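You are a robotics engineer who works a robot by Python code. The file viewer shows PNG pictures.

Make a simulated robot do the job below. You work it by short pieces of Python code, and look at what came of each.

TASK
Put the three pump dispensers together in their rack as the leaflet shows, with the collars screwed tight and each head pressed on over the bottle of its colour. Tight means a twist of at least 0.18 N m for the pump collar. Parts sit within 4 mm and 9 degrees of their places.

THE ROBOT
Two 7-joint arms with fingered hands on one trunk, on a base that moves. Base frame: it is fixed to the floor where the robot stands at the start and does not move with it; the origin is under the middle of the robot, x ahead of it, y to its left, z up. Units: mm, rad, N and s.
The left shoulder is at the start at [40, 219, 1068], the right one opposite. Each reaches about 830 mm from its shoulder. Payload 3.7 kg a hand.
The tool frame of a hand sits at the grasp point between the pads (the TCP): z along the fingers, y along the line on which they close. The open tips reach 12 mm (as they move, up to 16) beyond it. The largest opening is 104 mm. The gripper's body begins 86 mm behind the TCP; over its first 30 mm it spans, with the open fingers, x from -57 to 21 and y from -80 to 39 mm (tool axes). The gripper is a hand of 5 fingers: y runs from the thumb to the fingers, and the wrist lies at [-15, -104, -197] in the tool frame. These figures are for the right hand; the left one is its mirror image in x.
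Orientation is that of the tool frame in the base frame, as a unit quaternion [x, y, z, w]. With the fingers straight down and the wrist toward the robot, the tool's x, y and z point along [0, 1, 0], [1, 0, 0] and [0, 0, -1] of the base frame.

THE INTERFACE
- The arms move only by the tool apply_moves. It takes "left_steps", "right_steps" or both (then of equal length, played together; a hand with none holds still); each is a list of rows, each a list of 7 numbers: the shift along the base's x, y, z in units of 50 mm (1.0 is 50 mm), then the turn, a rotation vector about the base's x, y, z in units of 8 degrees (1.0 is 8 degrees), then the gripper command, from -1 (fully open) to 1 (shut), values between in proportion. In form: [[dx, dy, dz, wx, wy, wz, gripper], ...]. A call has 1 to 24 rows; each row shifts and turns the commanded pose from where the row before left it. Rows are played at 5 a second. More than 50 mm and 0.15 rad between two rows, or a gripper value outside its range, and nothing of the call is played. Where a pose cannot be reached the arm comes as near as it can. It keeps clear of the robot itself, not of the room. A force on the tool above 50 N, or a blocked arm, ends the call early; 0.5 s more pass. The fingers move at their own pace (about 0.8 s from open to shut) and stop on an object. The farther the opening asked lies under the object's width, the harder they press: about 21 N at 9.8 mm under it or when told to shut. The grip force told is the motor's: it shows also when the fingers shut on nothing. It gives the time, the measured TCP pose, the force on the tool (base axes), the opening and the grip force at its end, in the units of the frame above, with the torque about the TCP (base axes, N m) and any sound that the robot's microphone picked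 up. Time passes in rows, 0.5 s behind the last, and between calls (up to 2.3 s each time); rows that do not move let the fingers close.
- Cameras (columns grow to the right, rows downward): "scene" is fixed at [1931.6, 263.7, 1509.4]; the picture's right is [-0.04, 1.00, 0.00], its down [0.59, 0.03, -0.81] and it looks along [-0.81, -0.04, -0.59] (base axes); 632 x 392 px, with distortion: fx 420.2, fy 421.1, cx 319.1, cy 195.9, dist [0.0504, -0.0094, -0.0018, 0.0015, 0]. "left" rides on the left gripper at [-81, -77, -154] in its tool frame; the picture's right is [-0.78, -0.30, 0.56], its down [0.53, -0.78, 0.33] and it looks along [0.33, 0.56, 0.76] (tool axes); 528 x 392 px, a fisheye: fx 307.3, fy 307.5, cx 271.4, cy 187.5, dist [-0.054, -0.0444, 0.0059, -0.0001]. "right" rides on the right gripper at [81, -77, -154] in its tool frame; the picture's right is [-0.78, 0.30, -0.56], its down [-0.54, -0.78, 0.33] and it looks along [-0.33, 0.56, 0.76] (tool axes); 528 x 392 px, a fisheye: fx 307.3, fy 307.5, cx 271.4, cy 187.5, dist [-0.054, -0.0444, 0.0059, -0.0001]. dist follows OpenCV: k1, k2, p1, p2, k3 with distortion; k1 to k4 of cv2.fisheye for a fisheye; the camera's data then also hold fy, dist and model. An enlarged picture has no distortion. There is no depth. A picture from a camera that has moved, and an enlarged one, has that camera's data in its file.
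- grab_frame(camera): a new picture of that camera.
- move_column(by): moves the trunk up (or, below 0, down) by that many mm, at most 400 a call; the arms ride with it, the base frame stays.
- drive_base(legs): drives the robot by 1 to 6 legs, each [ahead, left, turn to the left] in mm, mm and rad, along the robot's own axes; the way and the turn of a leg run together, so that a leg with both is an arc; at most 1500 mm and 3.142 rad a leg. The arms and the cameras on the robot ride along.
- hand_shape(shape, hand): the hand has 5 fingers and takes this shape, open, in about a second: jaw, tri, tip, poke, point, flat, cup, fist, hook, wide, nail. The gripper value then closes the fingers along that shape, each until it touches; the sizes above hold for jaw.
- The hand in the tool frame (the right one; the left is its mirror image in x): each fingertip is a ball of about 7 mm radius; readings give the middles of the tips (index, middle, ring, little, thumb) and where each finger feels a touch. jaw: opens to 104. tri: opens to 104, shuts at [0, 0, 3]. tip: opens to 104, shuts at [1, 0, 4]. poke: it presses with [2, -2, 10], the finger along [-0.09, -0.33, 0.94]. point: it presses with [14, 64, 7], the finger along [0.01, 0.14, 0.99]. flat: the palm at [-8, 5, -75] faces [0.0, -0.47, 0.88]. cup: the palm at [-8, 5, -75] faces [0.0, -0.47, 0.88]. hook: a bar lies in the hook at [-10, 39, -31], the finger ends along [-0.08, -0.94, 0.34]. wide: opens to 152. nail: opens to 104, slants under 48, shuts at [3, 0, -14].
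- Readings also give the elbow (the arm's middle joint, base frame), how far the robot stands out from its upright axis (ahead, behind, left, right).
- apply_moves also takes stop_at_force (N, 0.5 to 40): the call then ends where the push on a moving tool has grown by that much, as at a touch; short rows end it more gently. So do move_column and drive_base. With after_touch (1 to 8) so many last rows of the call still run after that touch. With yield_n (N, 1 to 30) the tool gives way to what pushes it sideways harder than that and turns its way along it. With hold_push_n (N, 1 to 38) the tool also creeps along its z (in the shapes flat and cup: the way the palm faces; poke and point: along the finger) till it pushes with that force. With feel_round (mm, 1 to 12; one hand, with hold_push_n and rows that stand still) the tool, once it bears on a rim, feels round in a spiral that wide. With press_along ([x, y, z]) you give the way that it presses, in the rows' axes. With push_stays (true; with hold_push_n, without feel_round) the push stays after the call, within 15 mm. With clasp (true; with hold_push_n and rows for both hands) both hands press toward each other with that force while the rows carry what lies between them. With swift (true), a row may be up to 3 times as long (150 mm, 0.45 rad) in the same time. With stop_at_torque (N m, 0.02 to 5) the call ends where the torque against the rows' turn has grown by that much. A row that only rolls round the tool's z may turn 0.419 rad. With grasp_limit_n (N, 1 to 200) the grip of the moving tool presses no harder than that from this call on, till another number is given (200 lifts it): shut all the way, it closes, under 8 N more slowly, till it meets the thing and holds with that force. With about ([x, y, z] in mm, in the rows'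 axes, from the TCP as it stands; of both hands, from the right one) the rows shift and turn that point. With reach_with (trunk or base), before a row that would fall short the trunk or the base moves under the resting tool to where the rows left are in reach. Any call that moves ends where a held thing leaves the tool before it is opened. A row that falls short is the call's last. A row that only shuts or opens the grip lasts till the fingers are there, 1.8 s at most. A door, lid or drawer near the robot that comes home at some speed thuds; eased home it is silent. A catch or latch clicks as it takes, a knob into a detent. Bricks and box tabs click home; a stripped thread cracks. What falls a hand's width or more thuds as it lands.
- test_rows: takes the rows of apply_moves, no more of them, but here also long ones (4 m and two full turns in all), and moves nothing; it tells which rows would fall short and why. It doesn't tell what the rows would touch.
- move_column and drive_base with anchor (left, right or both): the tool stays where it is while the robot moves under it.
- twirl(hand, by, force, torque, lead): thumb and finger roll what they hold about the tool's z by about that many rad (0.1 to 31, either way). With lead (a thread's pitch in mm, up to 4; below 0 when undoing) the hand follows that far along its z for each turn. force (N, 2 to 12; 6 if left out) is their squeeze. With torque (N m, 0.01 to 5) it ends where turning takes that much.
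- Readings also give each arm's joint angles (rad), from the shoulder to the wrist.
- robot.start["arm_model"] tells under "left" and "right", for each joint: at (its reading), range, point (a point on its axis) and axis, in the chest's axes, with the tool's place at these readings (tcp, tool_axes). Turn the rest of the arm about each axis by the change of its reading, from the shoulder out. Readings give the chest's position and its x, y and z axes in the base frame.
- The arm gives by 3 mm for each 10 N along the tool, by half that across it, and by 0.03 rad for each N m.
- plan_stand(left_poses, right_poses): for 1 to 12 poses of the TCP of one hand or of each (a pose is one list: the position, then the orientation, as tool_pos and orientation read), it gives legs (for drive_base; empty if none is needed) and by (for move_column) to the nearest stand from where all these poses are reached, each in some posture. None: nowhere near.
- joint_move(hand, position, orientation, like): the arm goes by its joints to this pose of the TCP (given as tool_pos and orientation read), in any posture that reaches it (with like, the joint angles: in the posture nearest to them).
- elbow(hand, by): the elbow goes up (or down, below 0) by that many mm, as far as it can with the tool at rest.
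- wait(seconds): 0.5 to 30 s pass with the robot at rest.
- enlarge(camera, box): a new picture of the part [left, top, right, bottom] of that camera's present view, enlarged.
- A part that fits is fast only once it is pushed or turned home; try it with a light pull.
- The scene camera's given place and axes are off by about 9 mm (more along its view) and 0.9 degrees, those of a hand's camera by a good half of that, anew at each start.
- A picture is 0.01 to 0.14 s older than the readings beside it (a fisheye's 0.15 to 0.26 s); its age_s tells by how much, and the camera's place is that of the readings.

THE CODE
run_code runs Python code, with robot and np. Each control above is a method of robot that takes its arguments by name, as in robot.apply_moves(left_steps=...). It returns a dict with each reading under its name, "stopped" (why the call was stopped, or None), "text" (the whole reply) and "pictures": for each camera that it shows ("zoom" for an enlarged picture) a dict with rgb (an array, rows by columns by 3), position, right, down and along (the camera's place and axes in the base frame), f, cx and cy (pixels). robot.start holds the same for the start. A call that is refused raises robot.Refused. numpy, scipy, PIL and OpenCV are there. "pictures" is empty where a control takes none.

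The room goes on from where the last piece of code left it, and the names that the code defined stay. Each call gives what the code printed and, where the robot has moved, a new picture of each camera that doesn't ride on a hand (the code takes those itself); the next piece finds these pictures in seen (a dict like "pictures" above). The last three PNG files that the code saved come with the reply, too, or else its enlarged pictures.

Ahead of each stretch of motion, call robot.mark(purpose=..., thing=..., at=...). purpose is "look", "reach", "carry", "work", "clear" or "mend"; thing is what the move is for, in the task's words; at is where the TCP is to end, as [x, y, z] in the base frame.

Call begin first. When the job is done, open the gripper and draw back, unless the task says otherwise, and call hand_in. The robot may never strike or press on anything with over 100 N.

Request:
begin()

```text
The code runs in /workdir/runs/start0.
time: 0.0
left_tool_pos: [521.3, 249.5, 1129.4]
left_orientation: [0.707, 0.707, -0.001, 0.0]
left_contact_force: [-0.4, 0.1, 0.8]
left_moment: [0.02, -0.01, 0.01]
left_finger_gap: 103.8
left_gripper_force: 0.0
left_shape: jaw
left_fingertips: [[-6.1, 57.6, 2.7], [10.9, 59.8, 4.0], [27.7, 59.9, 0.2], [43.0, 57.5, -18.4], [0.1, -58.7, 2.6]]
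left_joint angles: [1.621, 0.651, -0.688, 1.58, 1.059, -2.012, 0.599]
left_elbow: [298.2, 402.9, 1095.9]
right_tool_pos: [434.1, -182.9, 1095.4]
right_orientation: [0.708, 0.706, -0.001, -0.001]
right_contact_force: [-0.8, 0.2, 0.6]
right_moment: [-0.01, 0.05, 0.0]
right_finger_gap: 103.7
right_gripper_force: 0.1
right_shape: jaw
right_fingertips: [[5.8, 57.5, 2.6], [-11.1, 58.7, 3.7], [-28.7, 58.8, 1.0], [-43.3, 56.8, -18.7], [-0.1, -59.7, 2.5]]
right_joint angles: [1.686, 0.742, -0.867, 1.993, -1.817, 2.007, -2.084]
right_elbow: [279.2, -421.0, 1110.0]
trunk travel left (down, up): [-305.0, 166.0]
robot x, y, heading: [1.2, 1.7, 0.0]
stands out: [597.0, 396.0, 481.0, 498.0]
chest position: [2.1, 0.6, 1067.7]
chest axes: [[1.0, 0.0, -0.0019], [0.0, 1.0, -0.0001], [0.0019, 0.0001, 1.0]]
at 0 s; pictures: scene
```

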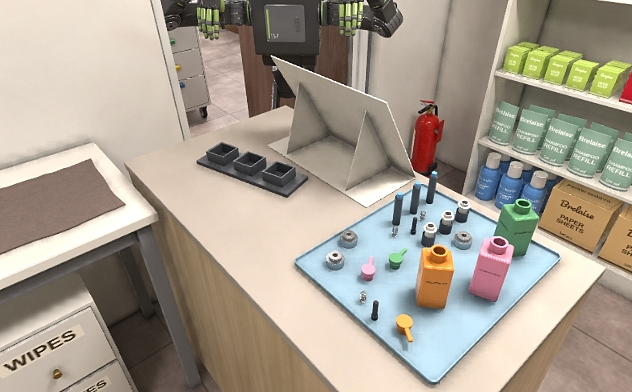

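```python
import numpy as np, cv2, json
from PIL import Image
print(robot.start.keys())
for k,v in robot.start.items():
    if k not in ('pictures','text'): print(k, v)
def save(p,name):
    Image.fromarray(p['rgb']).save(name)
r=robot.grab_frame(camera='left'); L=r['pictures']['left']; save(L,'l.png')
print({k:v for k,v in L.items() if k!='rgb'})
r=robot.grab_frame(camera='right'); R=r['pictures']['right']; save(R,'r.png')
print({k:v for k,v in R.items() if k!='rgb'})
r=robot.enlarge(camera='scene',box=[285,160,575,392]); Z=r['pictures']['zoom']; save(Z,'z.png')
print({k:v for k,v in Z.items() if k!='rgb'}, Z['rgb'].shape)
```

```text
dict_keys(['stopped', 'text', 'time', 'left_tool_pos', 'left_orientation', 'left_contact_force', 'left_moment', 'left_finger_gap', 'left_gripper_force', 'left_shape', 'left_fingertips', 'left_joint angles', 'left_elbow', 'right_tool_pos', 'right_orientation', 'right_contact_force', 'right_moment', 'right_finger_gap', 'right_gripper_force', 'right_shape', 'right_fingertips', 'right_joint angles', 'right_elbow', 'trunk travel left (down, up)', 'robot x, y, heading', 'stands out', 'chest position', 'chest axes', 'pictures', 'arm_model'])
stopped None
time 0.0
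left_tool_pos [521.3, 249.5, 1129.4]
left_orientation [0.707, 0.707, -0.001, 0.0]
left_contact_force [-0.4, 0.1, 0.8]
left_moment [0.02, -0.01, 0.01]
left_finger_gap 103.8
left_gripper_force 0.0
left_shape jaw
left_fingertips [[-6.1, 57.6, 2.7], [10.9, 59.8, 4.0], [27.7, 59.9, 0.2], [43.0, 57.5, -18.4], [0.1, -58.7, 2.6]]
left_joint angles [1.621, 0.651, -0.688, 1.58, 1.059, -2.012, 0.599]
left_elbow [298.2, 402.9, 1095.9]
right_tool_pos [434.1, -182.9, 1095.4]
right_orientation [0.708, 0.706, -0.001, -0.001]
right_contact_force [-0.8, 0.2, 0.6]
right_moment [-0.01, 0.05, 0.0]
right_finger_gap 103.7
right_gripper_force 0.1
right_shape jaw
right_fingertips [[5.8, 57.5, 2.6], [-11.1, 58.7, 3.7], [-28.7, 58.8, 1.0], [-43.3, 56.8, -18.7], [-0.1, -59.7, 2.5]]
right_joint angles [1.686, 0.742, -0.867, 1.993, -1.817, 2.007, -2.084]
right_elbow [279.2, -421.0, 1110.0]
trunk travel left (down, up) [-305.0, 166.0]
robot x, y, heading [1.2, 1.7, 0.0]
stands out [597.0, 396.0, 481.0, 498.0]
chest position [2.1, 0.6, 1067.7]
chest axes [[1.0, 0.0, -0.0019], [0.0, 1.0, -0.0001], [0.0019, 0.0001, 1.0]]
arm_model {'left': {'at': [1.62124, 0.65153, -0.68749, 1.579, 1.05907, -2.01219, 0.59882], 'range': [[-1.15192, 2.96706], [-0.40143, 2.56563], [-2.56563, 2.56563], [0.03491, 2.51327], [-2.86234, 2.86234], [-2.00713, 2.00713], [-3.00197, 3.00197]], 'point': [[38.0, 150.5, 0.7], [38.0, 219.0, 0.7], [113.5, 276.7, 4.7], [296.7, 401.3, 29.8], [344.2, 365.6, 104.9], [411.4, 264.1, 262.5], [444.6, 264.1, 218.6]], 'axis': [[0.0, -1.0, -0.0001], [-0.0524, -0.0001, 0.9986], [-0.7941, -0.6064, -0.0417], [0.5012, -0.6144, -0.6093], [-0.3374, 0.5097, -0.7915], [-0.4493, -0.826, -0.3404], [-0.6039, 0.0, 0.7971]], 'slides': [False, False, False, False, False, False, False], 'tcp': [516.4, 249.1, 65.5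], 'tool_axes': [[-0.0001, 1.0, -0.0001], [1.0, 0.0001, 0.0026], [0.0026, -0.0001, -1.0]]}, 'right': {'at': [1.68546, 0.74194, -0.86778, 1.99264, -1.81602, 2.00748, -2.0834], 'range': [[-1.15192, 2.96706], [-0.40143, 2.56563], [-2.56563, 2.56563], [0.03491, 2.51327], [-2.86234, 2.86234], [-2.00713, 2.00713], [-3.00197, 3.00197]], 'point': [[38.0, -150.7, 0.6], [38.0, -219.2, 0.6], [107.6, -283.5, 8.8], [278.9, -422.3, 41.9], [305.1, -356.1, 105.9], [324.7, -198.8, 226.5], [358.0, -198.8, 182.7]], 'axis': [[0.0, -1.0, -0.0001], [0.1164, 0.0001, -0.9932], [0.7322, -0.6757, 0.0857], [-0.5227, -0.4767, 0.7068], [0.0986, 0.7897, 0.6055], [-0.6946, 0.4904, -0.5264], [0.6041, 0.0001, -0.7969]], 'slides': [False, False, False, False, False, False, False], 'tcp': [429.7, -183.8, 29.5], 'tool_axes': [[-0.0002, 1.0, 0.0], [1.0, 0.0002, 0.0028], [0.0028, 0.0, -1.0]]}}
{'position': array([ 443.4,  169.4, 1285.2]), 'right': array([-0.2965, -0.7767, -0.5558]), 'down': array([-0.7779,  0.534 , -0.3312]), 'along': array([ 0.5541,  0.3341, -0.7624]), 'f': 307.3, 'cx': 271.4, 'cy': 187.5, 'fy': 307.5, 'dist': array([-0.054 , -0.0444,  0.0059, -0.0001]), 'model': 'fisheye', 'age_s': 0.198}
{'position': array([ 356.6, -102.7, 1248.1]), 'right': array([ 0.2965, -0.776 ,  0.5567]), 'down': array([-0.7776, -0.5346, -0.3309]), 'along': array([ 0.5545, -0.3348, -0.7619]), 'f': 307.3, 'cx': 271.4, 'cy': 187.5, 'fy': 307.5, 'dist': array([-0.054 , -0.0444,  0.0059, -0.0001]), 'model': 'fisheye', 'age_s': 0.239}
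{'position': array([1931.6,  263.7, 1509.4]), 'right': array([-0.0443,  0.999 ,  0.    ]), 'down': array([ 0.5881,  0.0261, -0.8083]), 'along': array([-0.8076, -0.0358, -0.5887]), 'f': 711.6, 'cx': 132.4, 'cy': 60.5, 'age_s': 0.044} (389, 632, 3)
at 0 s; pictures: l.png, r.png, z.png
```

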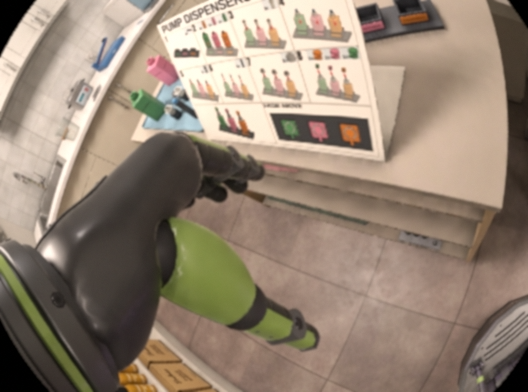

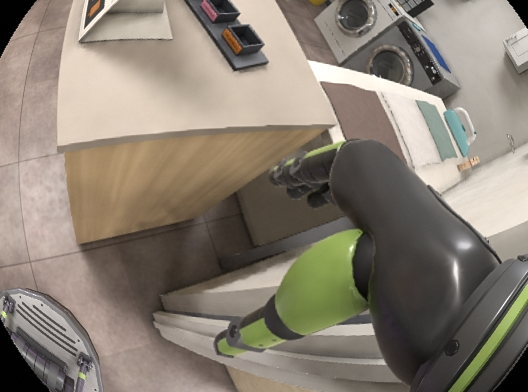

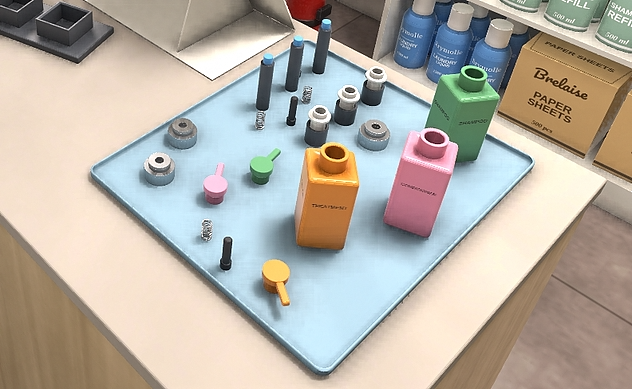

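```python
def zoom(cam,box,name):
    r=robot.enlarge(camera=cam,box=box); Z=r['pictures']['zoom']; save(Z,name); return Z
Z1=zoom('left',[150,0,400,170],'z1.png')
Z2=zoom('left',[155,0,280,95],'z2.png')
Z3=zoom('left',[255,0,380,95],'z3.png')
print(Z1['rgb'].shape)
```

```text
(528, 528, 3)
at 0 s; pictures: z1.png, z2.png, z3.png
```

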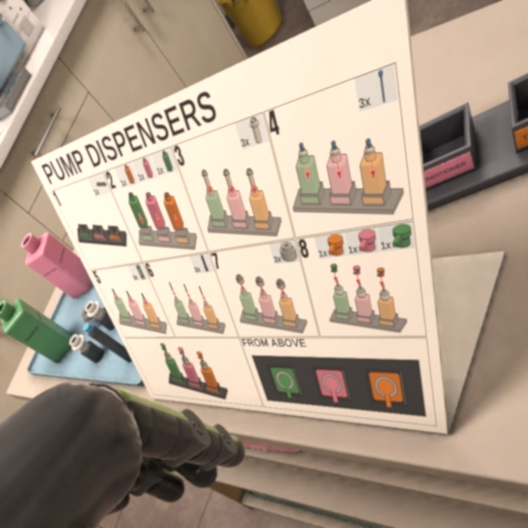

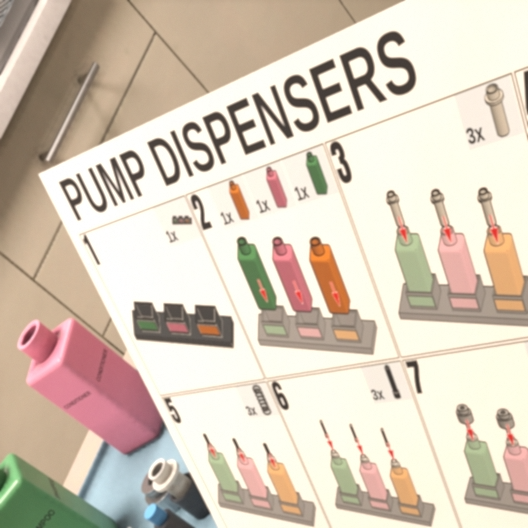

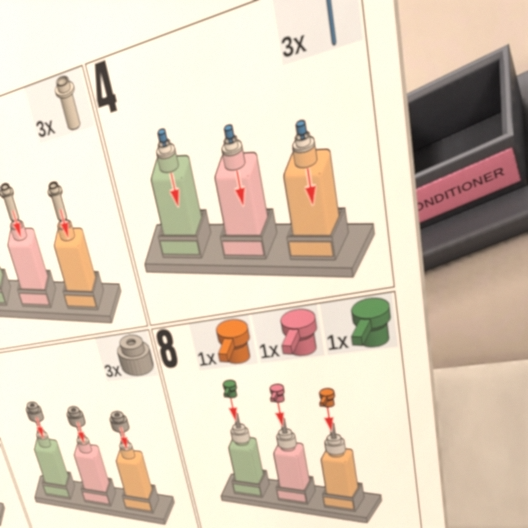

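```python
Za=zoom('left',[175,55,245,125],'z1.png')
Zb=zoom('left',[220,40,290,110],'z2.png')
Zc=zoom('left',[270,0,350,60],'z3.png')
```

```text
at 0 s; pictures: z1.png, z2.png, z3.png
```

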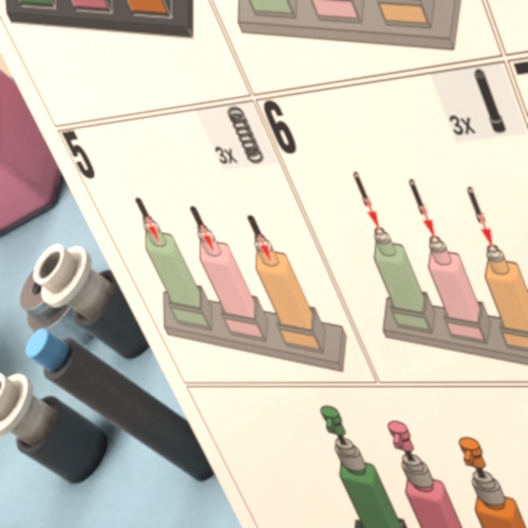

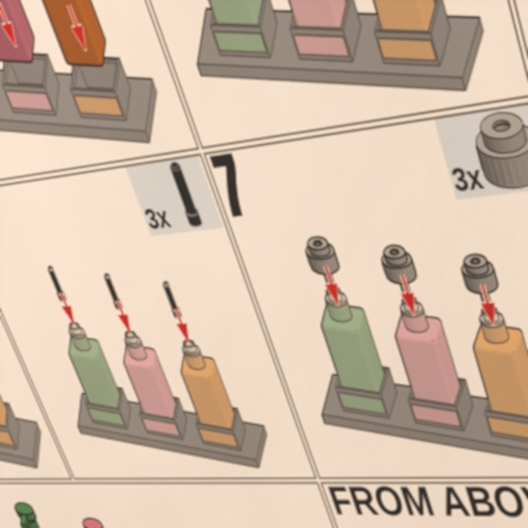

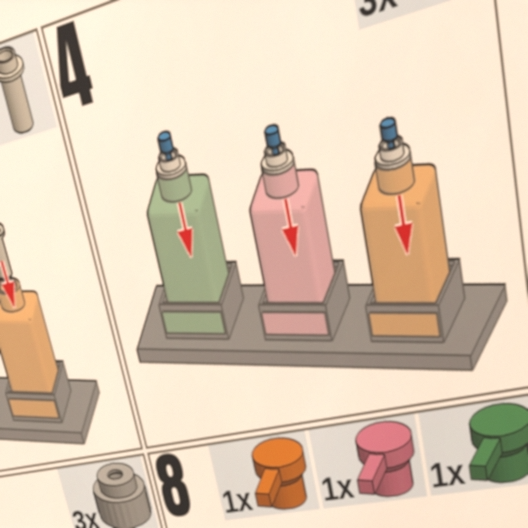

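```python
Za=zoom('left',[200,90,280,160],'z1.png')
Zb=zoom('left',[265,90,380,165],'z2.png')
Zc=zoom('left',[295,40,370,105],'z3.png')
```

```text
at 0 s; pictures: z1.png, z2.png, z3.png
```

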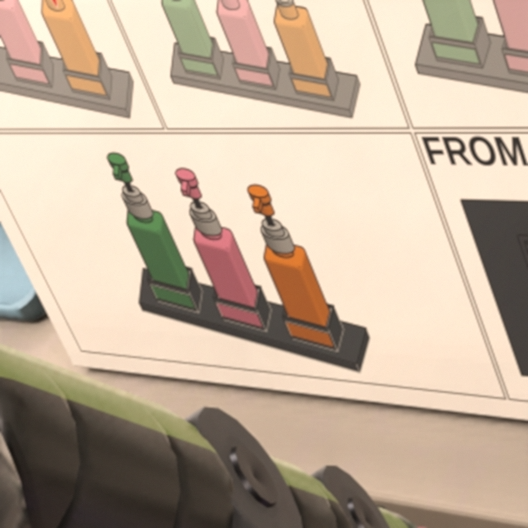

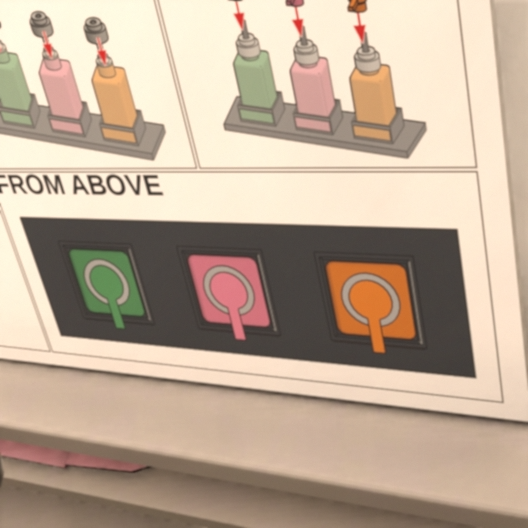

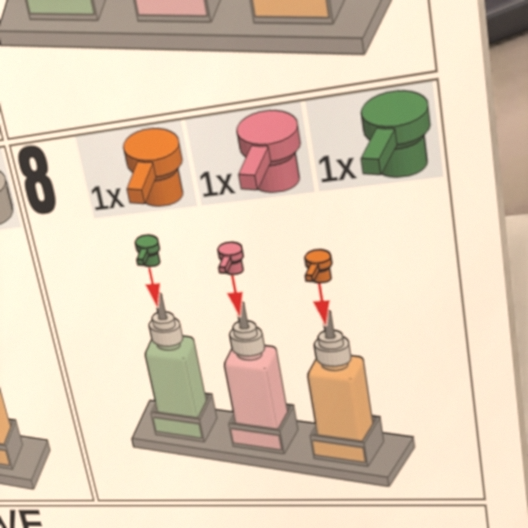

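```python
Sa=zoom('scene',[380,165,485,255],'z1.png')
Sb=zoom('scene',[315,220,420,345],'z2.png')
Sc=zoom('scene',[190,130,315,205],'z3.png')
```

```text
at 0 s; pictures: z1.png, z2.png, z3.png
```

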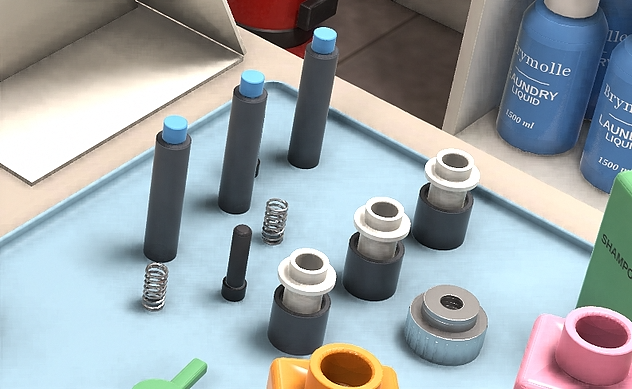

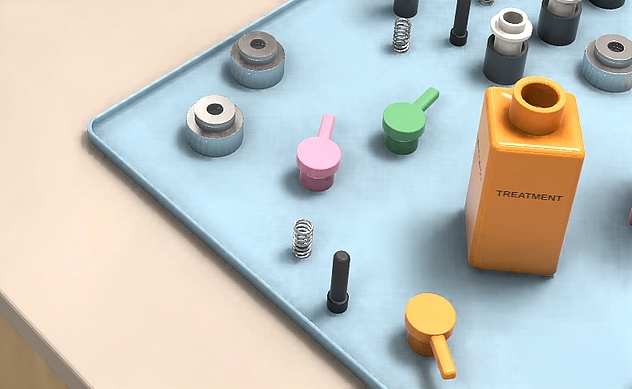

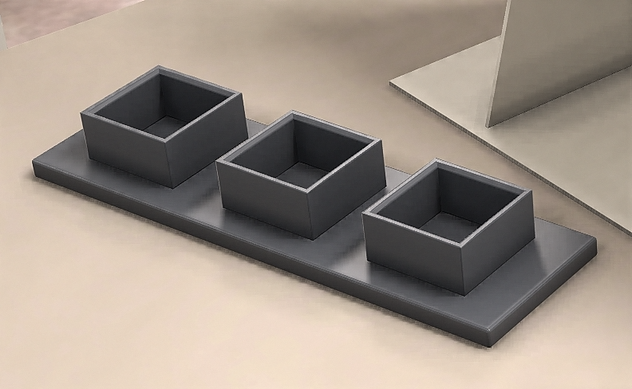

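```python
from scipy.spatial.transform import Rotation as Rot
S0=robot.start['pictures']['scene']
print({k:v for k,v in S0.items() if k!='rgb'})
def ray(p,u,v):
    f=p['f']; fy=p.get('fy',f)
    K=np.array([[f,0,p['cx']],[0,fy,p['cy']],[0,0,1.]])
    pt=np.array([[[u,v]]],float)
    if p.get('model')=='fisheye':
        x,y=cv2.fisheye.undistortPoints(pt,K,np.array(p['dist'],float))[0,0]
    elif 'dist' in p and p['dist'] is not None:
        x,y=cv2.undistortPoints(pt,K,np.array(p['dist'],float))[0,0]
    else:
        x,y=(u-p['cx'])/f,(v-p['cy'])/fy
    d=x*np.array(p['right'])+y*np.array(p['down'])+np.array(p['along'])
    return np.array(p['position'],float), d/np.linalg.norm(d)
def onz(p,u,v,z):
    o,d=ray(p,u,v); return o+d*(z-o[2])/d[2]
def proj(p,X):
    X=np.atleast_2d(np.array(X,float))-np.array(p['position'])
    c=np.stack([X@p['right'],X@p['down'],X@p['along']],1)
    f=p['f']; fy=p.get('fy',f)
    K=np.array([[f,0,p['cx']],[0,fy,p['cy']],[0,0,1.]])
    if p.get('model')=='fisheye':
        uv=cv2.fisheye.projectPoints(c[None],np.zeros(3),np.zeros(3),K,np.array(p['dist'],float))[0][0]
    elif 'dist' in p and p['dist'] is not None:
        uv=cv2.projectPoints(c,np.zeros(3),np.zeros(3),K,np.array(p['dist'],float))[0][:,0]
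    else:
        uv=np.stack([f*c[:,0]/c[:,2]+p['cx'],fy*c[:,1]/c[:,2]+p['cy']],1)
    return uv
def tri(obs):
    A=np.zeros((3,3));b=np.zeros(3);rs=[]
    for p,u,v in obs:
        o,d=ray(p,u,v);M=np.eye(3)-np.outer(d,d);A+=M;b+=M@o;rs.append((o,M))
    X=np.linalg.solve(A,b)
    return X,[round(float(np.linalg.norm(M@(X-o))),1) for o,M in rs]
np.set_printoptions(precision=1,suppress=True)
print('corner a',tri([(S0,125,163),(R,334,125)]))
print('corner b',tri([(S0,287,107),(R,57,147),(L,503,207)]))
Ra=zoom('right',[170,0,290,90],'z1.png')
Image.fromarray(S0['rgb']).resize((1264,784),Image.LANCZOS).save('z2.png')
La=zoom('left',[110,40,210,150],'z3.png')
```

```text
{'position': array([1931.6,  263.7, 1509.4]), 'right': array([-0.0443,  0.999 ,  0.    ]), 'down': array([ 0.5881,  0.0261, -0.8083]), 'along': array([-0.8076, -0.0358, -0.5887]), 'f': 420.2, 'cx': 319.1, 'cy': 195.9, 'fy': 421.1, 'dist': array([ 0.0504, -0.0094, -0.0018,  0.0015,  0.    ]), 'model': 'radial', 'age_s': 0.044}
corner a (array([ 888.1, -361.5,  852.7]), [5.4, 5.4])
corner b (array([495.4,  56.2, 860.2]), [25.5, 12.3, 16.0])
at 0 s; pictures: z1.png, z2.png, z3.png
```

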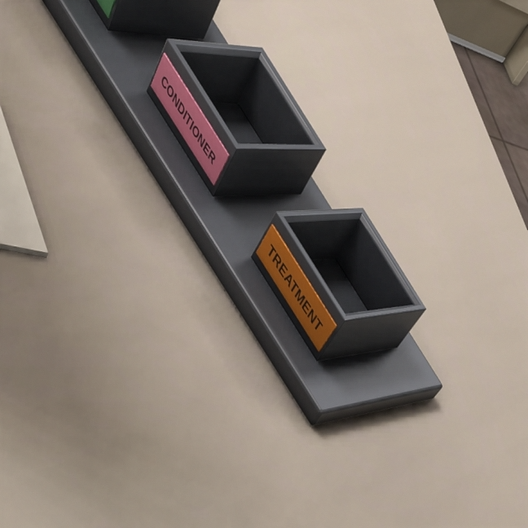

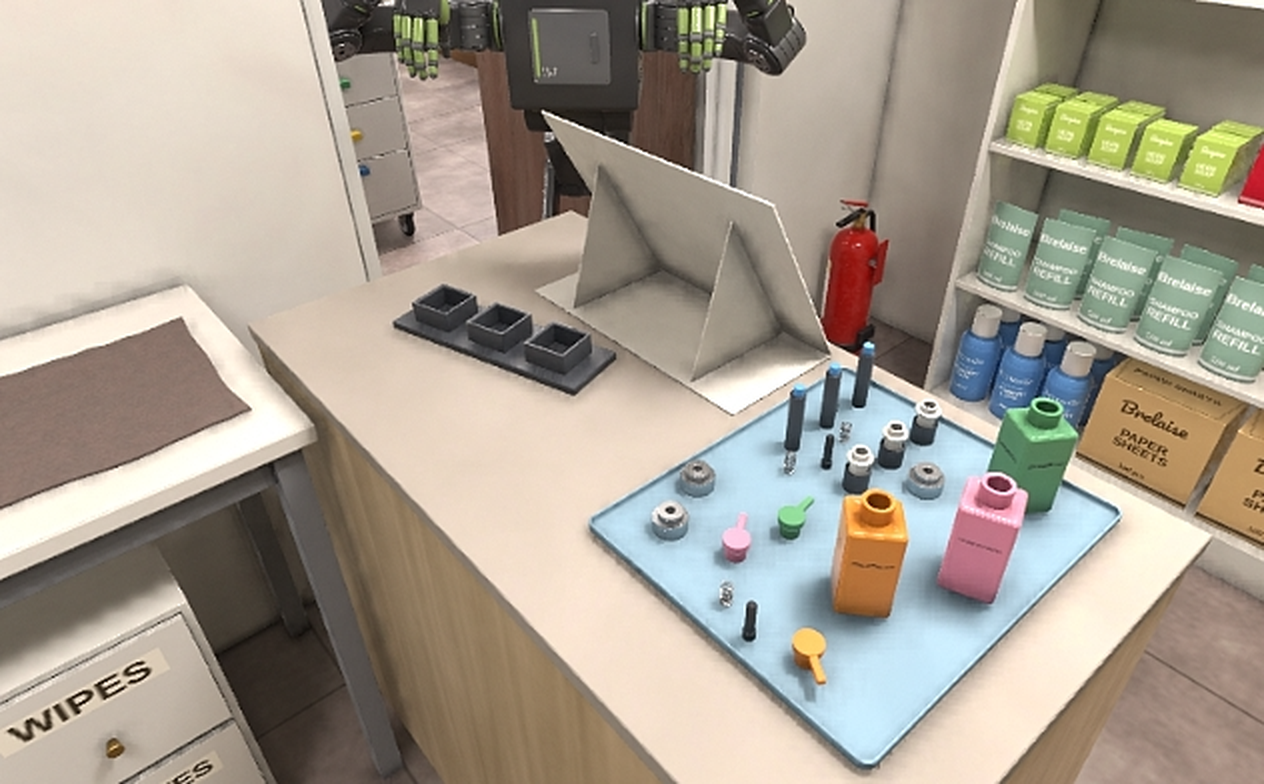

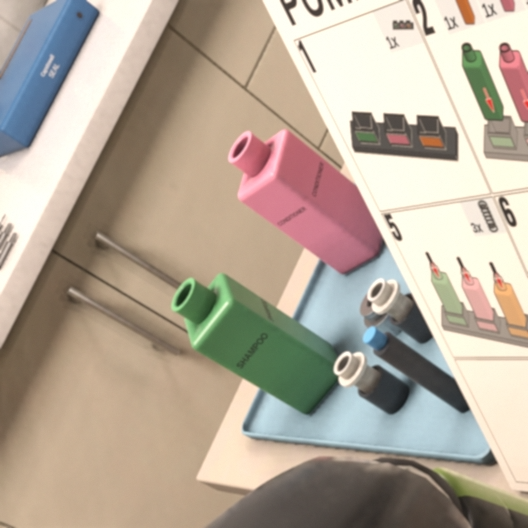

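```python
# rack pocket corners: orange pocket is far-left in Sc
print('orange pocket top')
for a,b in [((160,67),(343,319)),((81,113),(425,307)),((168,141),(363,209)),((242,93),(276,212))]:
    print(tri([(Sc,*a),(Ra,*b)]))
print('pink')
for a,b in [((293,111),(232,150)),((216,161),(325,149)),((307,193),(262,48)),((383,139),(167,40))]:
    print(tri([(Sc,*a),(Ra,*b)]))
print('green bottle neck',tri([(Z,474,74),(La,186,295)]))
print('pink neck',tri([(Z,434,137),(La,240,147)]))
print('housing',tri([(Sa,454,160),(La,346,367)]))
print('tube',tri([(Sa,325,34),(La,372,336)]))
print('counter corner', tri([(S0,604,267),(La,198,478)]))
print('tray corner', tri([(Z,533,160),(La,244,430)]))
print('leaflet top R', tri([(S0,271.5,56),(Z1,408,0)]))
print('leaflet top L', tri([(S0,386.5,102),(Z1,32,160)]))
for n,uv in dict(a=(125,163),b=(287,107),c=(604,267),e=(335,391),e2=(519,391),ls1=(268,145),ls2=(367,207),ls3=(415,179),t1=(295,261),t2=(434,384),t3=(561,258),t4=(424,183),
   tbl1=(93,143),tbl2=(158,218)).items():
    print(n,onz(S0,*uv,850))
for n,uv in dict(shelf1=(463,195),ext=(423,176),wall=(448,165)).items():
    print(n,onz(S0,*uv,0))
```

```text
orange pocket top
(array([837.8, -86.3, 901.3]), [11.3, 11.3])
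(array([ 891.9, -117.6,  901.4]), [9.9, 9.9])
(array([921.6, -62.7, 901.1]), [11.6, 11.6])
(array([868.7, -32. , 901.4]), [11.8, 11.8])
pink
(array([886.6,   1. , 899.8]), [11.5, 11.5])
(array([941.7, -30.8, 900.4]), [10.8, 10.8])
(array([973.9,  24.5, 900.1]), [11.5, 11.5])
(array([919.4,  56.2, 900.7]), [12.9, 12.9])
green bottle neck (array([1244.2,  630.5,  993.1]), [10.6, 10.6])
pink neck (array([1356.7,  551.4,  994.1]), [8.9, 8.9])
housing (array([1140.5,  553.7,  918.2]), [11.9, 11.9])
tube (array([1076.9,  489.9,  955.2]), [12.5, 12.5])
counter corner (array([1281.5,  811.9,  864.9]), [10.4, 10.4])
tray corner (array([1264. ,  728.5,  876. ]), [11.2, 11.2])
leaflet top R (array([ 744. ,   70.4, 1129.4]), [7.4, 7.4])
leaflet top L (array([1075.9,  360.8, 1132.3]), [11.4, 11.4])
a [ 888.7 -356.7  850. ]
b [470.   78.7 850. ]
c [1257.1  838.5  850. ]
e [1561.5  272.9  850. ]
e2 [1545.2  568.1  850. ]
ls1 [759.4  48.5 850. ]
ls2 [1069.9  348.7  850. ]
ls3 [934.8 489.2 850. ]
t1 [1271.7  181.4  850. ]
t2 [1541.4  434.7  850. ]
t3 [1234.2  761.1  850. ]
t4 [953.8 511.2 850. ]
tbl1 [ 776.2 -505.2  850. ]
tbl2 [1137.6 -170.3  850. ]
shelf1 [-186.1 1044.7    0. ]
ext [-387.3  836.2    0. ]
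wall [-529.2 1023.6    0. ]
at 0 s; pictures: none, as the robot has not moved
```

```python
def ortho(p,z,x0,x1,y0,y1,s):
    # picture: right = +x, up = +y
    xs=np.arange(x0,x1,s); ys=np.arange(y1,y0,-s)
    X,Y=np.meshgrid(xs,ys); P=np.stack([X.ravel(),Y.ravel(),np.full(X.size,z)],1).astype(float)
    uv=proj(p,P); d=P-p['position']; c=(d@p['along'])/np.linalg.norm(d,axis=1)
    uv[c<(0.35 if p.get('model')=='fisheye' else 0.65)]=-10
    m=uv.reshape(X.shape+(2,)).astype(np.float32)
    return cv2.remap(p['rgb'],m[...,0],m[...,1],cv2.INTER_LINEAR)
def grid(im,x0,x1,y0,y1,s,step):
    im=im.copy()
    for x in range(int(np.ceil(x0/step))*step,x1,step):
        c=int((x-x0)/s); cv2.line(im,(c,0),(c,im.shape[0]),(0,255,255),1); cv2.putText(im,str(x),(c+2,12),0,0.4,(255,255,0),1)
    for y in range(int(np.ceil(y0/step))*step,y1,step):
        c=int((y1-y)/s); cv2.line(im,(0,c),(im.shape[1],c),(0,255,255),1); cv2.putText(im,str(y),(2,c-2),0,0.4,(255,255,0),1)
    return im
B=(-1000,3500,-2000,2500,5)
cnt=np.array([[888,-357],[470,79],[1257,838],[1675,402]])
for n,p in [('a',L),('b',R),('c',S0)]:
    im=grid(ortho(p,0,*B),*B,500)
    pts=np.stack([(cnt[:,0]-B[0])/5,(B[3]-cnt[:,1])/5],1).astype(np.int32)
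    cv2.polylines(im,[pts],True,(255,0,0),2)
    Image.fromarray(im).save(f'm{n}.png')
```

```text
at 0 s; pictures: ma.png, mb.png, mc.png
```

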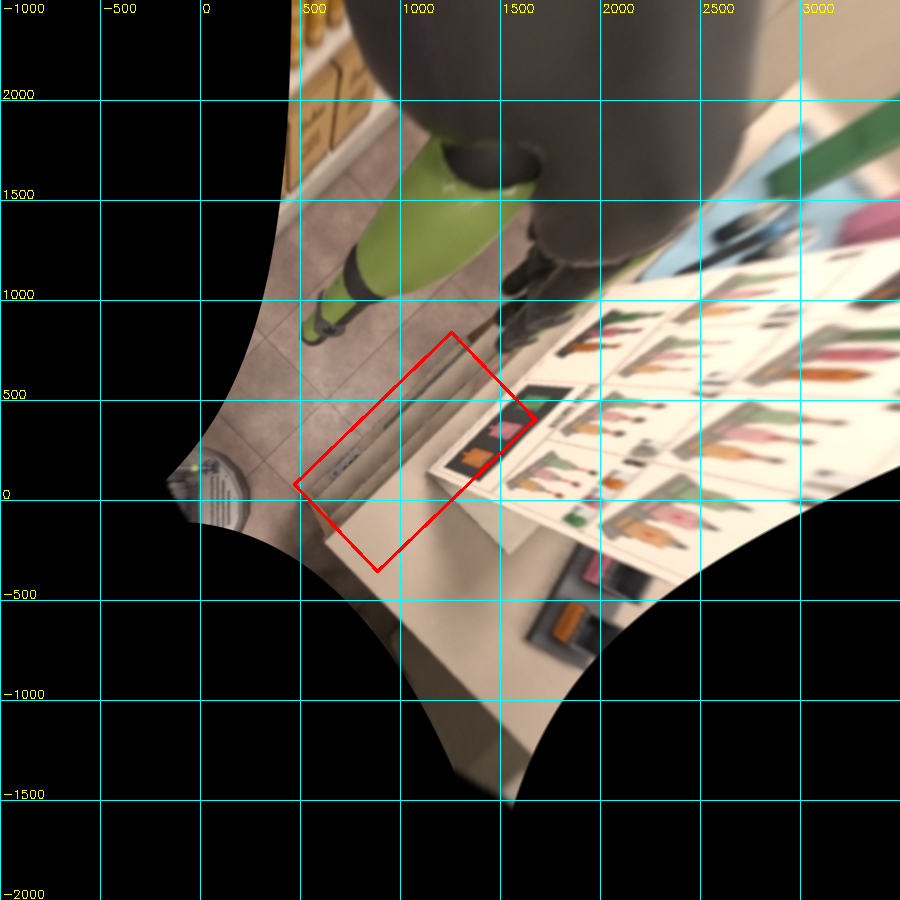

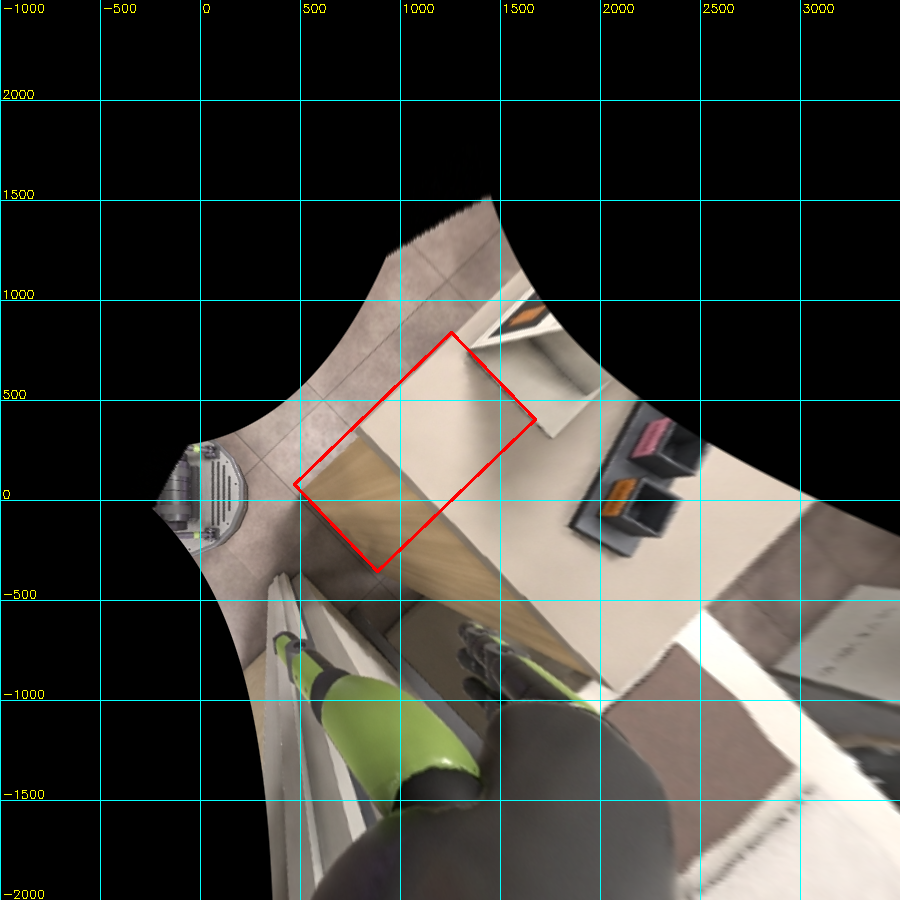

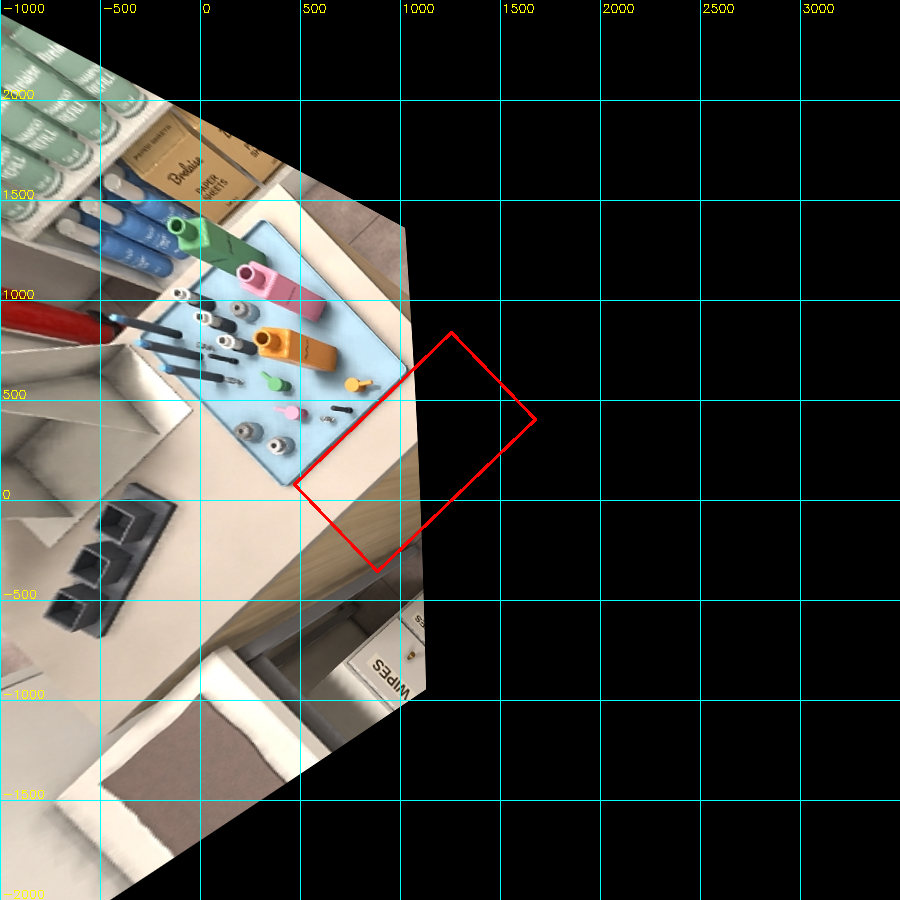

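```python
U=np.array([787,759.]);U/=np.linalg.norm(U);V=np.array([U[1],-U[0]]);Bc=np.array([470,79.])
def uv(P): P=np.array(P); d=P[...,:2]-Bc; return np.stack([d@U,d@V],-1)
def xy(u,v): return Bc+u*U+v*V
for z in (850,900,950):
    print(z,uv(onz(La,0,345,z)),uv(onz(La,180,0,z)),uv(onz(Z1,0,195,z)),uv(onz(Z1,100,0,z)))
print('cab base', uv(onz(Z1,300,55,0)), uv(onz(Z1,320,0,0)))
Lb=zoom('left',[20,0,200,220],'z1.png')
Rb=zoom('right',[270,0,480,170],'z2.png')
Lc=zoom('left',[170,0,330,60],'z3.png')
```

```text
850 [1902.7  185.9] [1888.3  779.4] [1764.7  666.1] [1755.6 1431.7]
900 [1689.1  154.9] [1676.4  680.2] [1566.9  580. ] [1558.9 1257.6]
950 [1475.5  124. ] [1464.5  581.1] [1369.2  493.8] [1362.2 1083.5]
cab base [1797.4 2268.5] [1823.  2627.7]
at 0 s; pictures: z1.png, z2.png, z3.png
```

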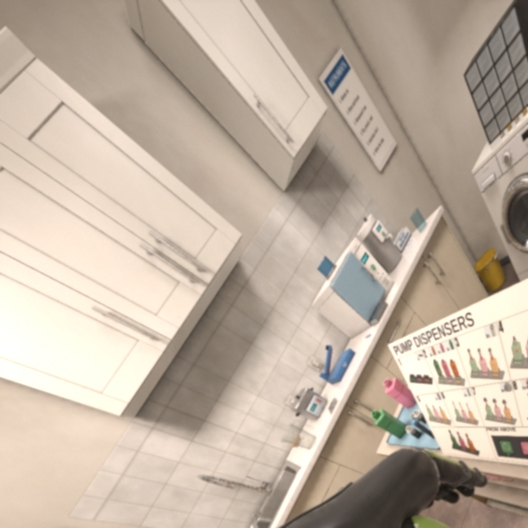

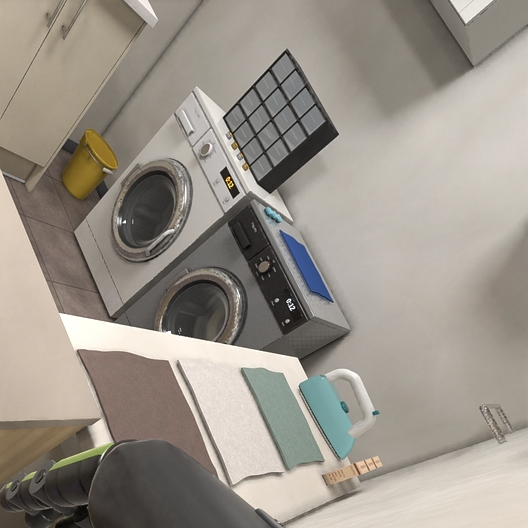

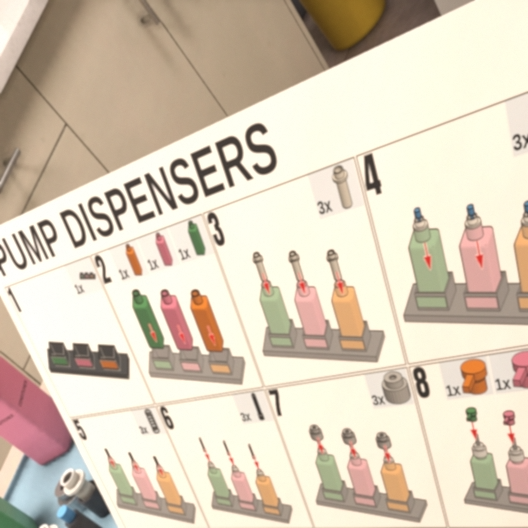

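```python
print('cab foot',uv(onz(Rb,28,190,0)),uv(onz(Rb,1,172,0)),uv(onz(Rb,25,182,0)))
print('washer',uv(onz(Rb,74,232,0)),uv(onz(Rb,111,319,0)))
print('cab corner top',tri([(Rb,158,21),(Lb,442,207)]))
X,_=tri([(Rb,152,28),(Lb,444,211)]);print(uv(X),X)
Rc=zoom('right',[0,270,130,392],'z1.png')
Ld=zoom('left',[430,280,528,392],'z2.png')
Sd=zoom('scene',[130,0,440,150],'z3.png')
```

```text
cab foot [1881.3 2042.7] [1938.1 1865.6] [1939.  2045.6]
washer [1673.6 2328.1] [1062.4 2327.3]
cab corner top (array([3499.4, -138.4,  834.2]), [6.6, 6.6])
[2018.1 2242.9] [3479.6 -134.4  808.9]
at 0 s; pictures: z1.png, z2.png, z3.png
```

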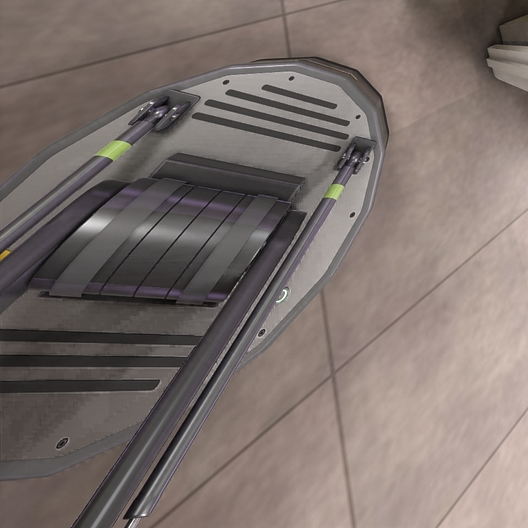

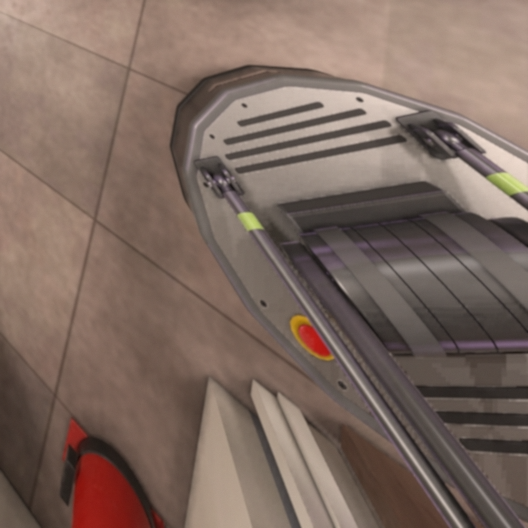

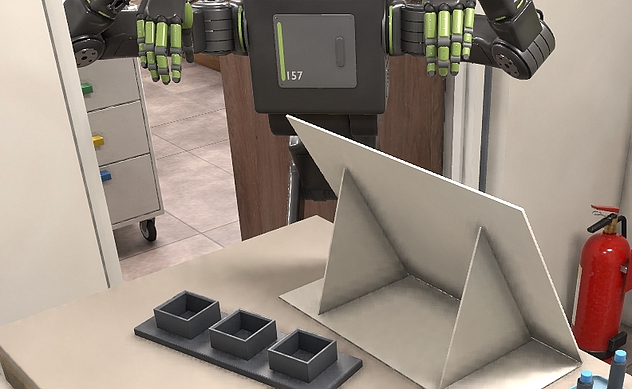

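```python
def ortho_uv(p,z,u0,u1,v0,v1,s):
    # picture: right = +u, down = +v  (seen from above)
    us=np.arange(u0,u1,s); vs=np.arange(v0,v1,s)
    UU,VV=np.meshgrid(us,vs); Pxy=Bc+UU.ravel()[:,None]*U+VV.ravel()[:,None]*V
    P=np.c_[Pxy,np.full(len(Pxy),z)]
    q=proj(p,P); d=P-p['position']; c=(d@p['along'])/np.linalg.norm(d,axis=1)
    q[c<(0.35 if p.get('model')=='fisheye' else (0.65 if 'dist' in p else 0.1))]=-10
    m=q.reshape(UU.shape+(2,)).astype(np.float32)
    return cv2.remap(p['rgb'],m[...,0],m[...,1],cv2.INTER_LINEAR)
def grid_uv(im,u0,u1,v0,v1,s,step):
    im=im.copy()
    for x in range(int(np.ceil(u0/step))*step,u1,step):
        c=int((x-u0)/s); cv2.line(im,(c,0),(c,im.shape[0]),(0,255,255),1); cv2.putText(im,str(x),(c+2,12),0,0.4,(255,255,0),1)
    for y in range(int(np.ceil(v0/step))*step,v1,step):
        c=int((y-v0)/s); cv2.line(im,(0,c),(im.shape[1],c),(0,255,255),1); cv2.putText(im,str(y),(2,c-2),0,0.4,(255,255,0),1)
    return im
B=(-600,600,-600,600,1.5)
Image.fromarray(np.hstack([grid(ortho(p,150,*B),*B,100) for p in (Rc,Ld)])).save('ma.png')
B=(620,1140,0,560,0.6)
Image.fromarray(grid_uv(ortho_uv(Z,855,*B),*B,100)).save('mb.png')
print('door frame L',uv(onz(Ld,208,377,0)),uv(onz(Ld,253,380,0)),'R',uv(onz(Rc,487,55,0)),uv(onz(Rc,500,43,0)))
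print('robot',uv([0,0]))
```

```text
door frame L [-280.  -756.5] [-341.3 -697.7] R [-367.5  272.6] [-346.4  325.4]
robot [-393.1 -269.4]
at 0 s; pictures: ma.png, mb.png
```

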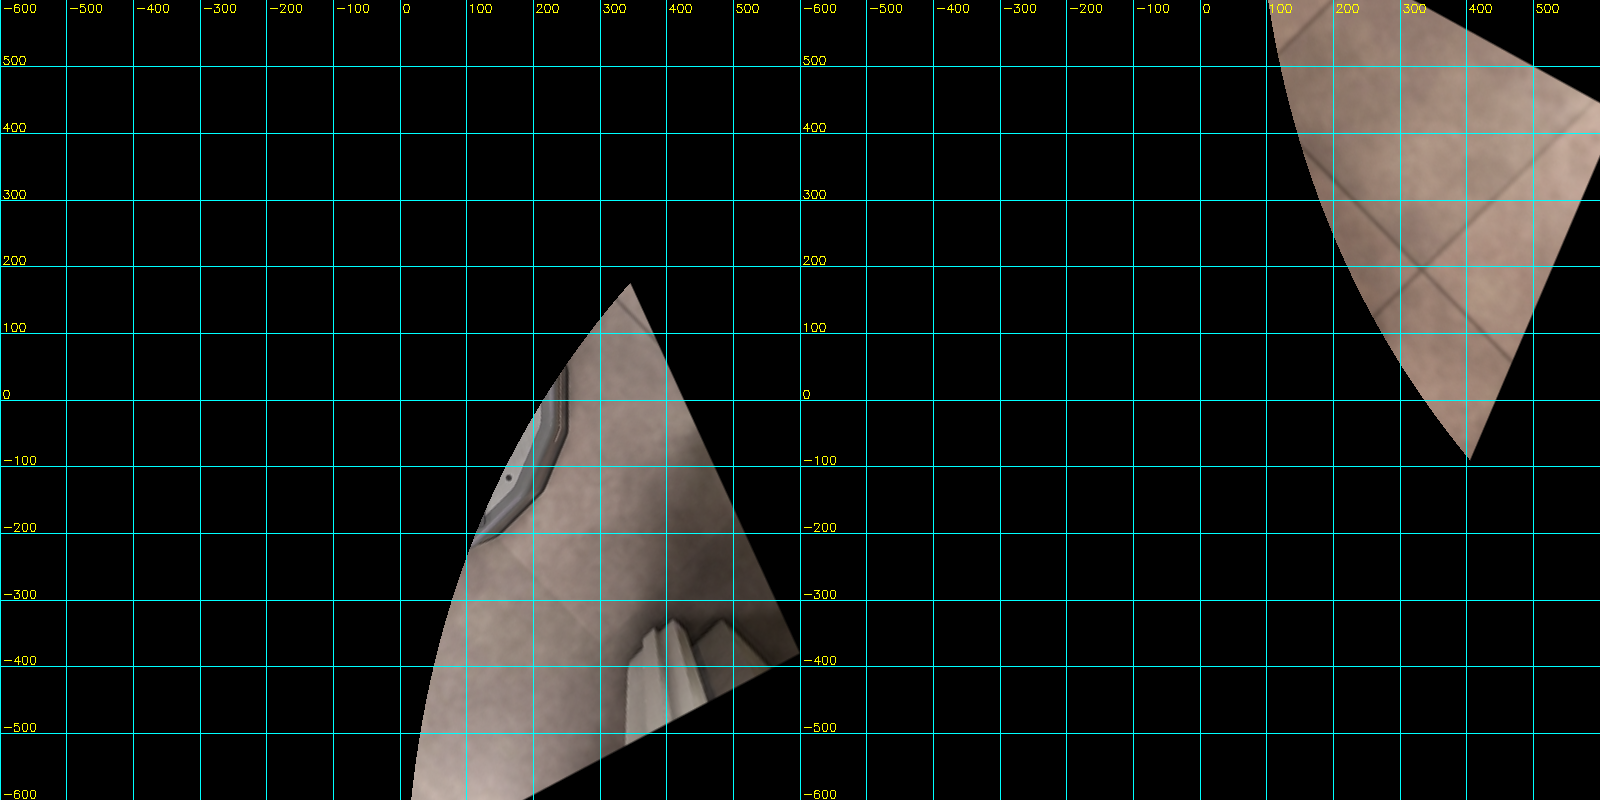

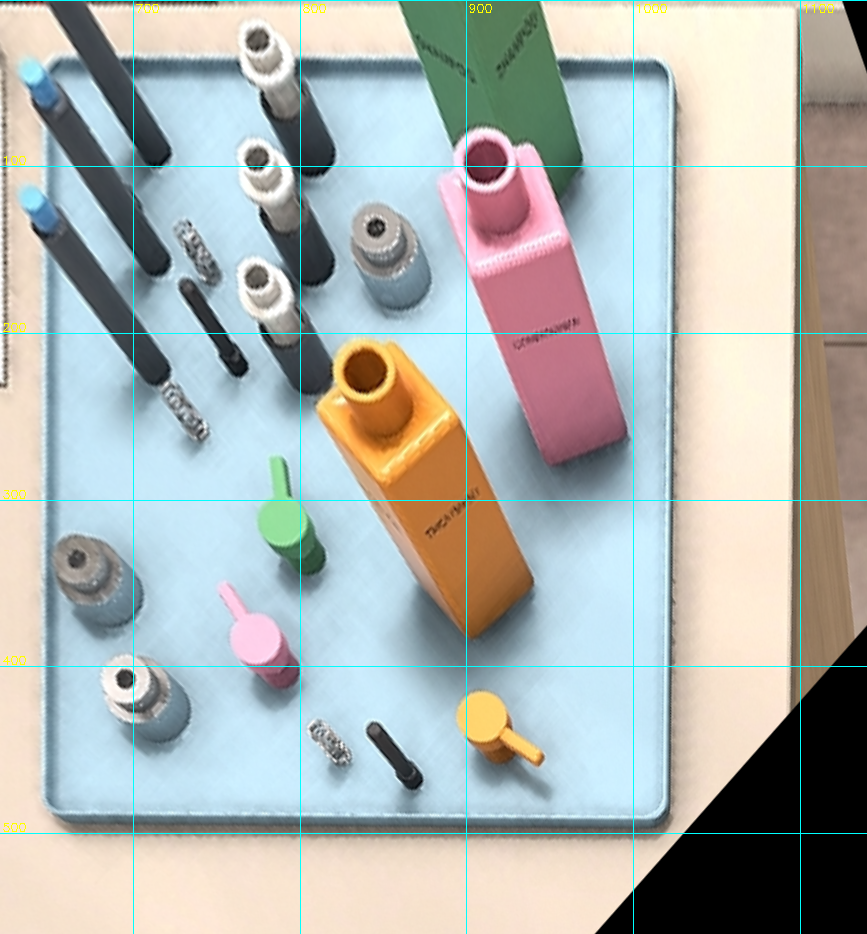

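```python
B=(-1100,300,-1100,500,2)
ims=[grid_uv(ortho_uv(p,0,*B),*B,200) for p in (Rc,Ld)]
Image.fromarray(np.hstack(ims)).save('ma.png')
for z in (100,200,280):
    print(z,[onz(Rc,a,b,z)[:2] for a,b in [(385,110),(300,58),(325,288),(240,372),(130,440),(0,478)]])
    print(z,[onz(Ld,a,b,z)[:2] for a,b in [(172,140),(250,66),(240,295),(300,365),(365,420)]])
print('towel',uv(tri([(S0,125,205),(Rb,78,349)])[0]),tri([(S0,125,205),(Rb,78,349)]))
Re=zoom('right',[60,280,330,392],'z2.png')
Le=zoom('left',[0,250,300,392],'z3.png')
```

```text
100 [array([ 181.9, -167. ]), array([233.3,  80.8]), array([-141.8, -265.9]), array([-256.5, -203. ]), array([-327.1, -105.5]), array([-354. ,   18.5])]
100 [array([162.1, 206.2]), array([258.4, -43.1]), array([-96. , 264.9]), array([-187. ,  237.9]), array([-246.6,  194.3])]
200 [array([ 197.1, -161.4]), array([244. ,  64.8]), array([ -98.3, -251.7]), array([-203.1, -194.3]), array([-267.5, -105.3]), array([-292.1,    7.9])]
200 [array([185.9, 203.1]), array([274.1, -25.2]), array([-50.5, 256.8]), array([-133.9,  232.1]), array([-188.4,  192.2])]
280 [array([ 209.2, -156.9]), array([252.6,  52.1]), array([ -63.6, -240.3]), array([-160.4, -187.3]), array([-219.9, -105.1]), array([-242.6,   -0.5])]
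280 [array([204.8, 200.6]), array([286.5, -10.8]), array([-14.1, 250.4]), array([-91.3, 227.5]), array([-141.8,  190.5])]
towel [147.3 677.7] (array([1046.4, -306.5,  820.1]), [7.7, 7.7])
at 0 s; pictures: ma.png, z2.png, z3.png
```

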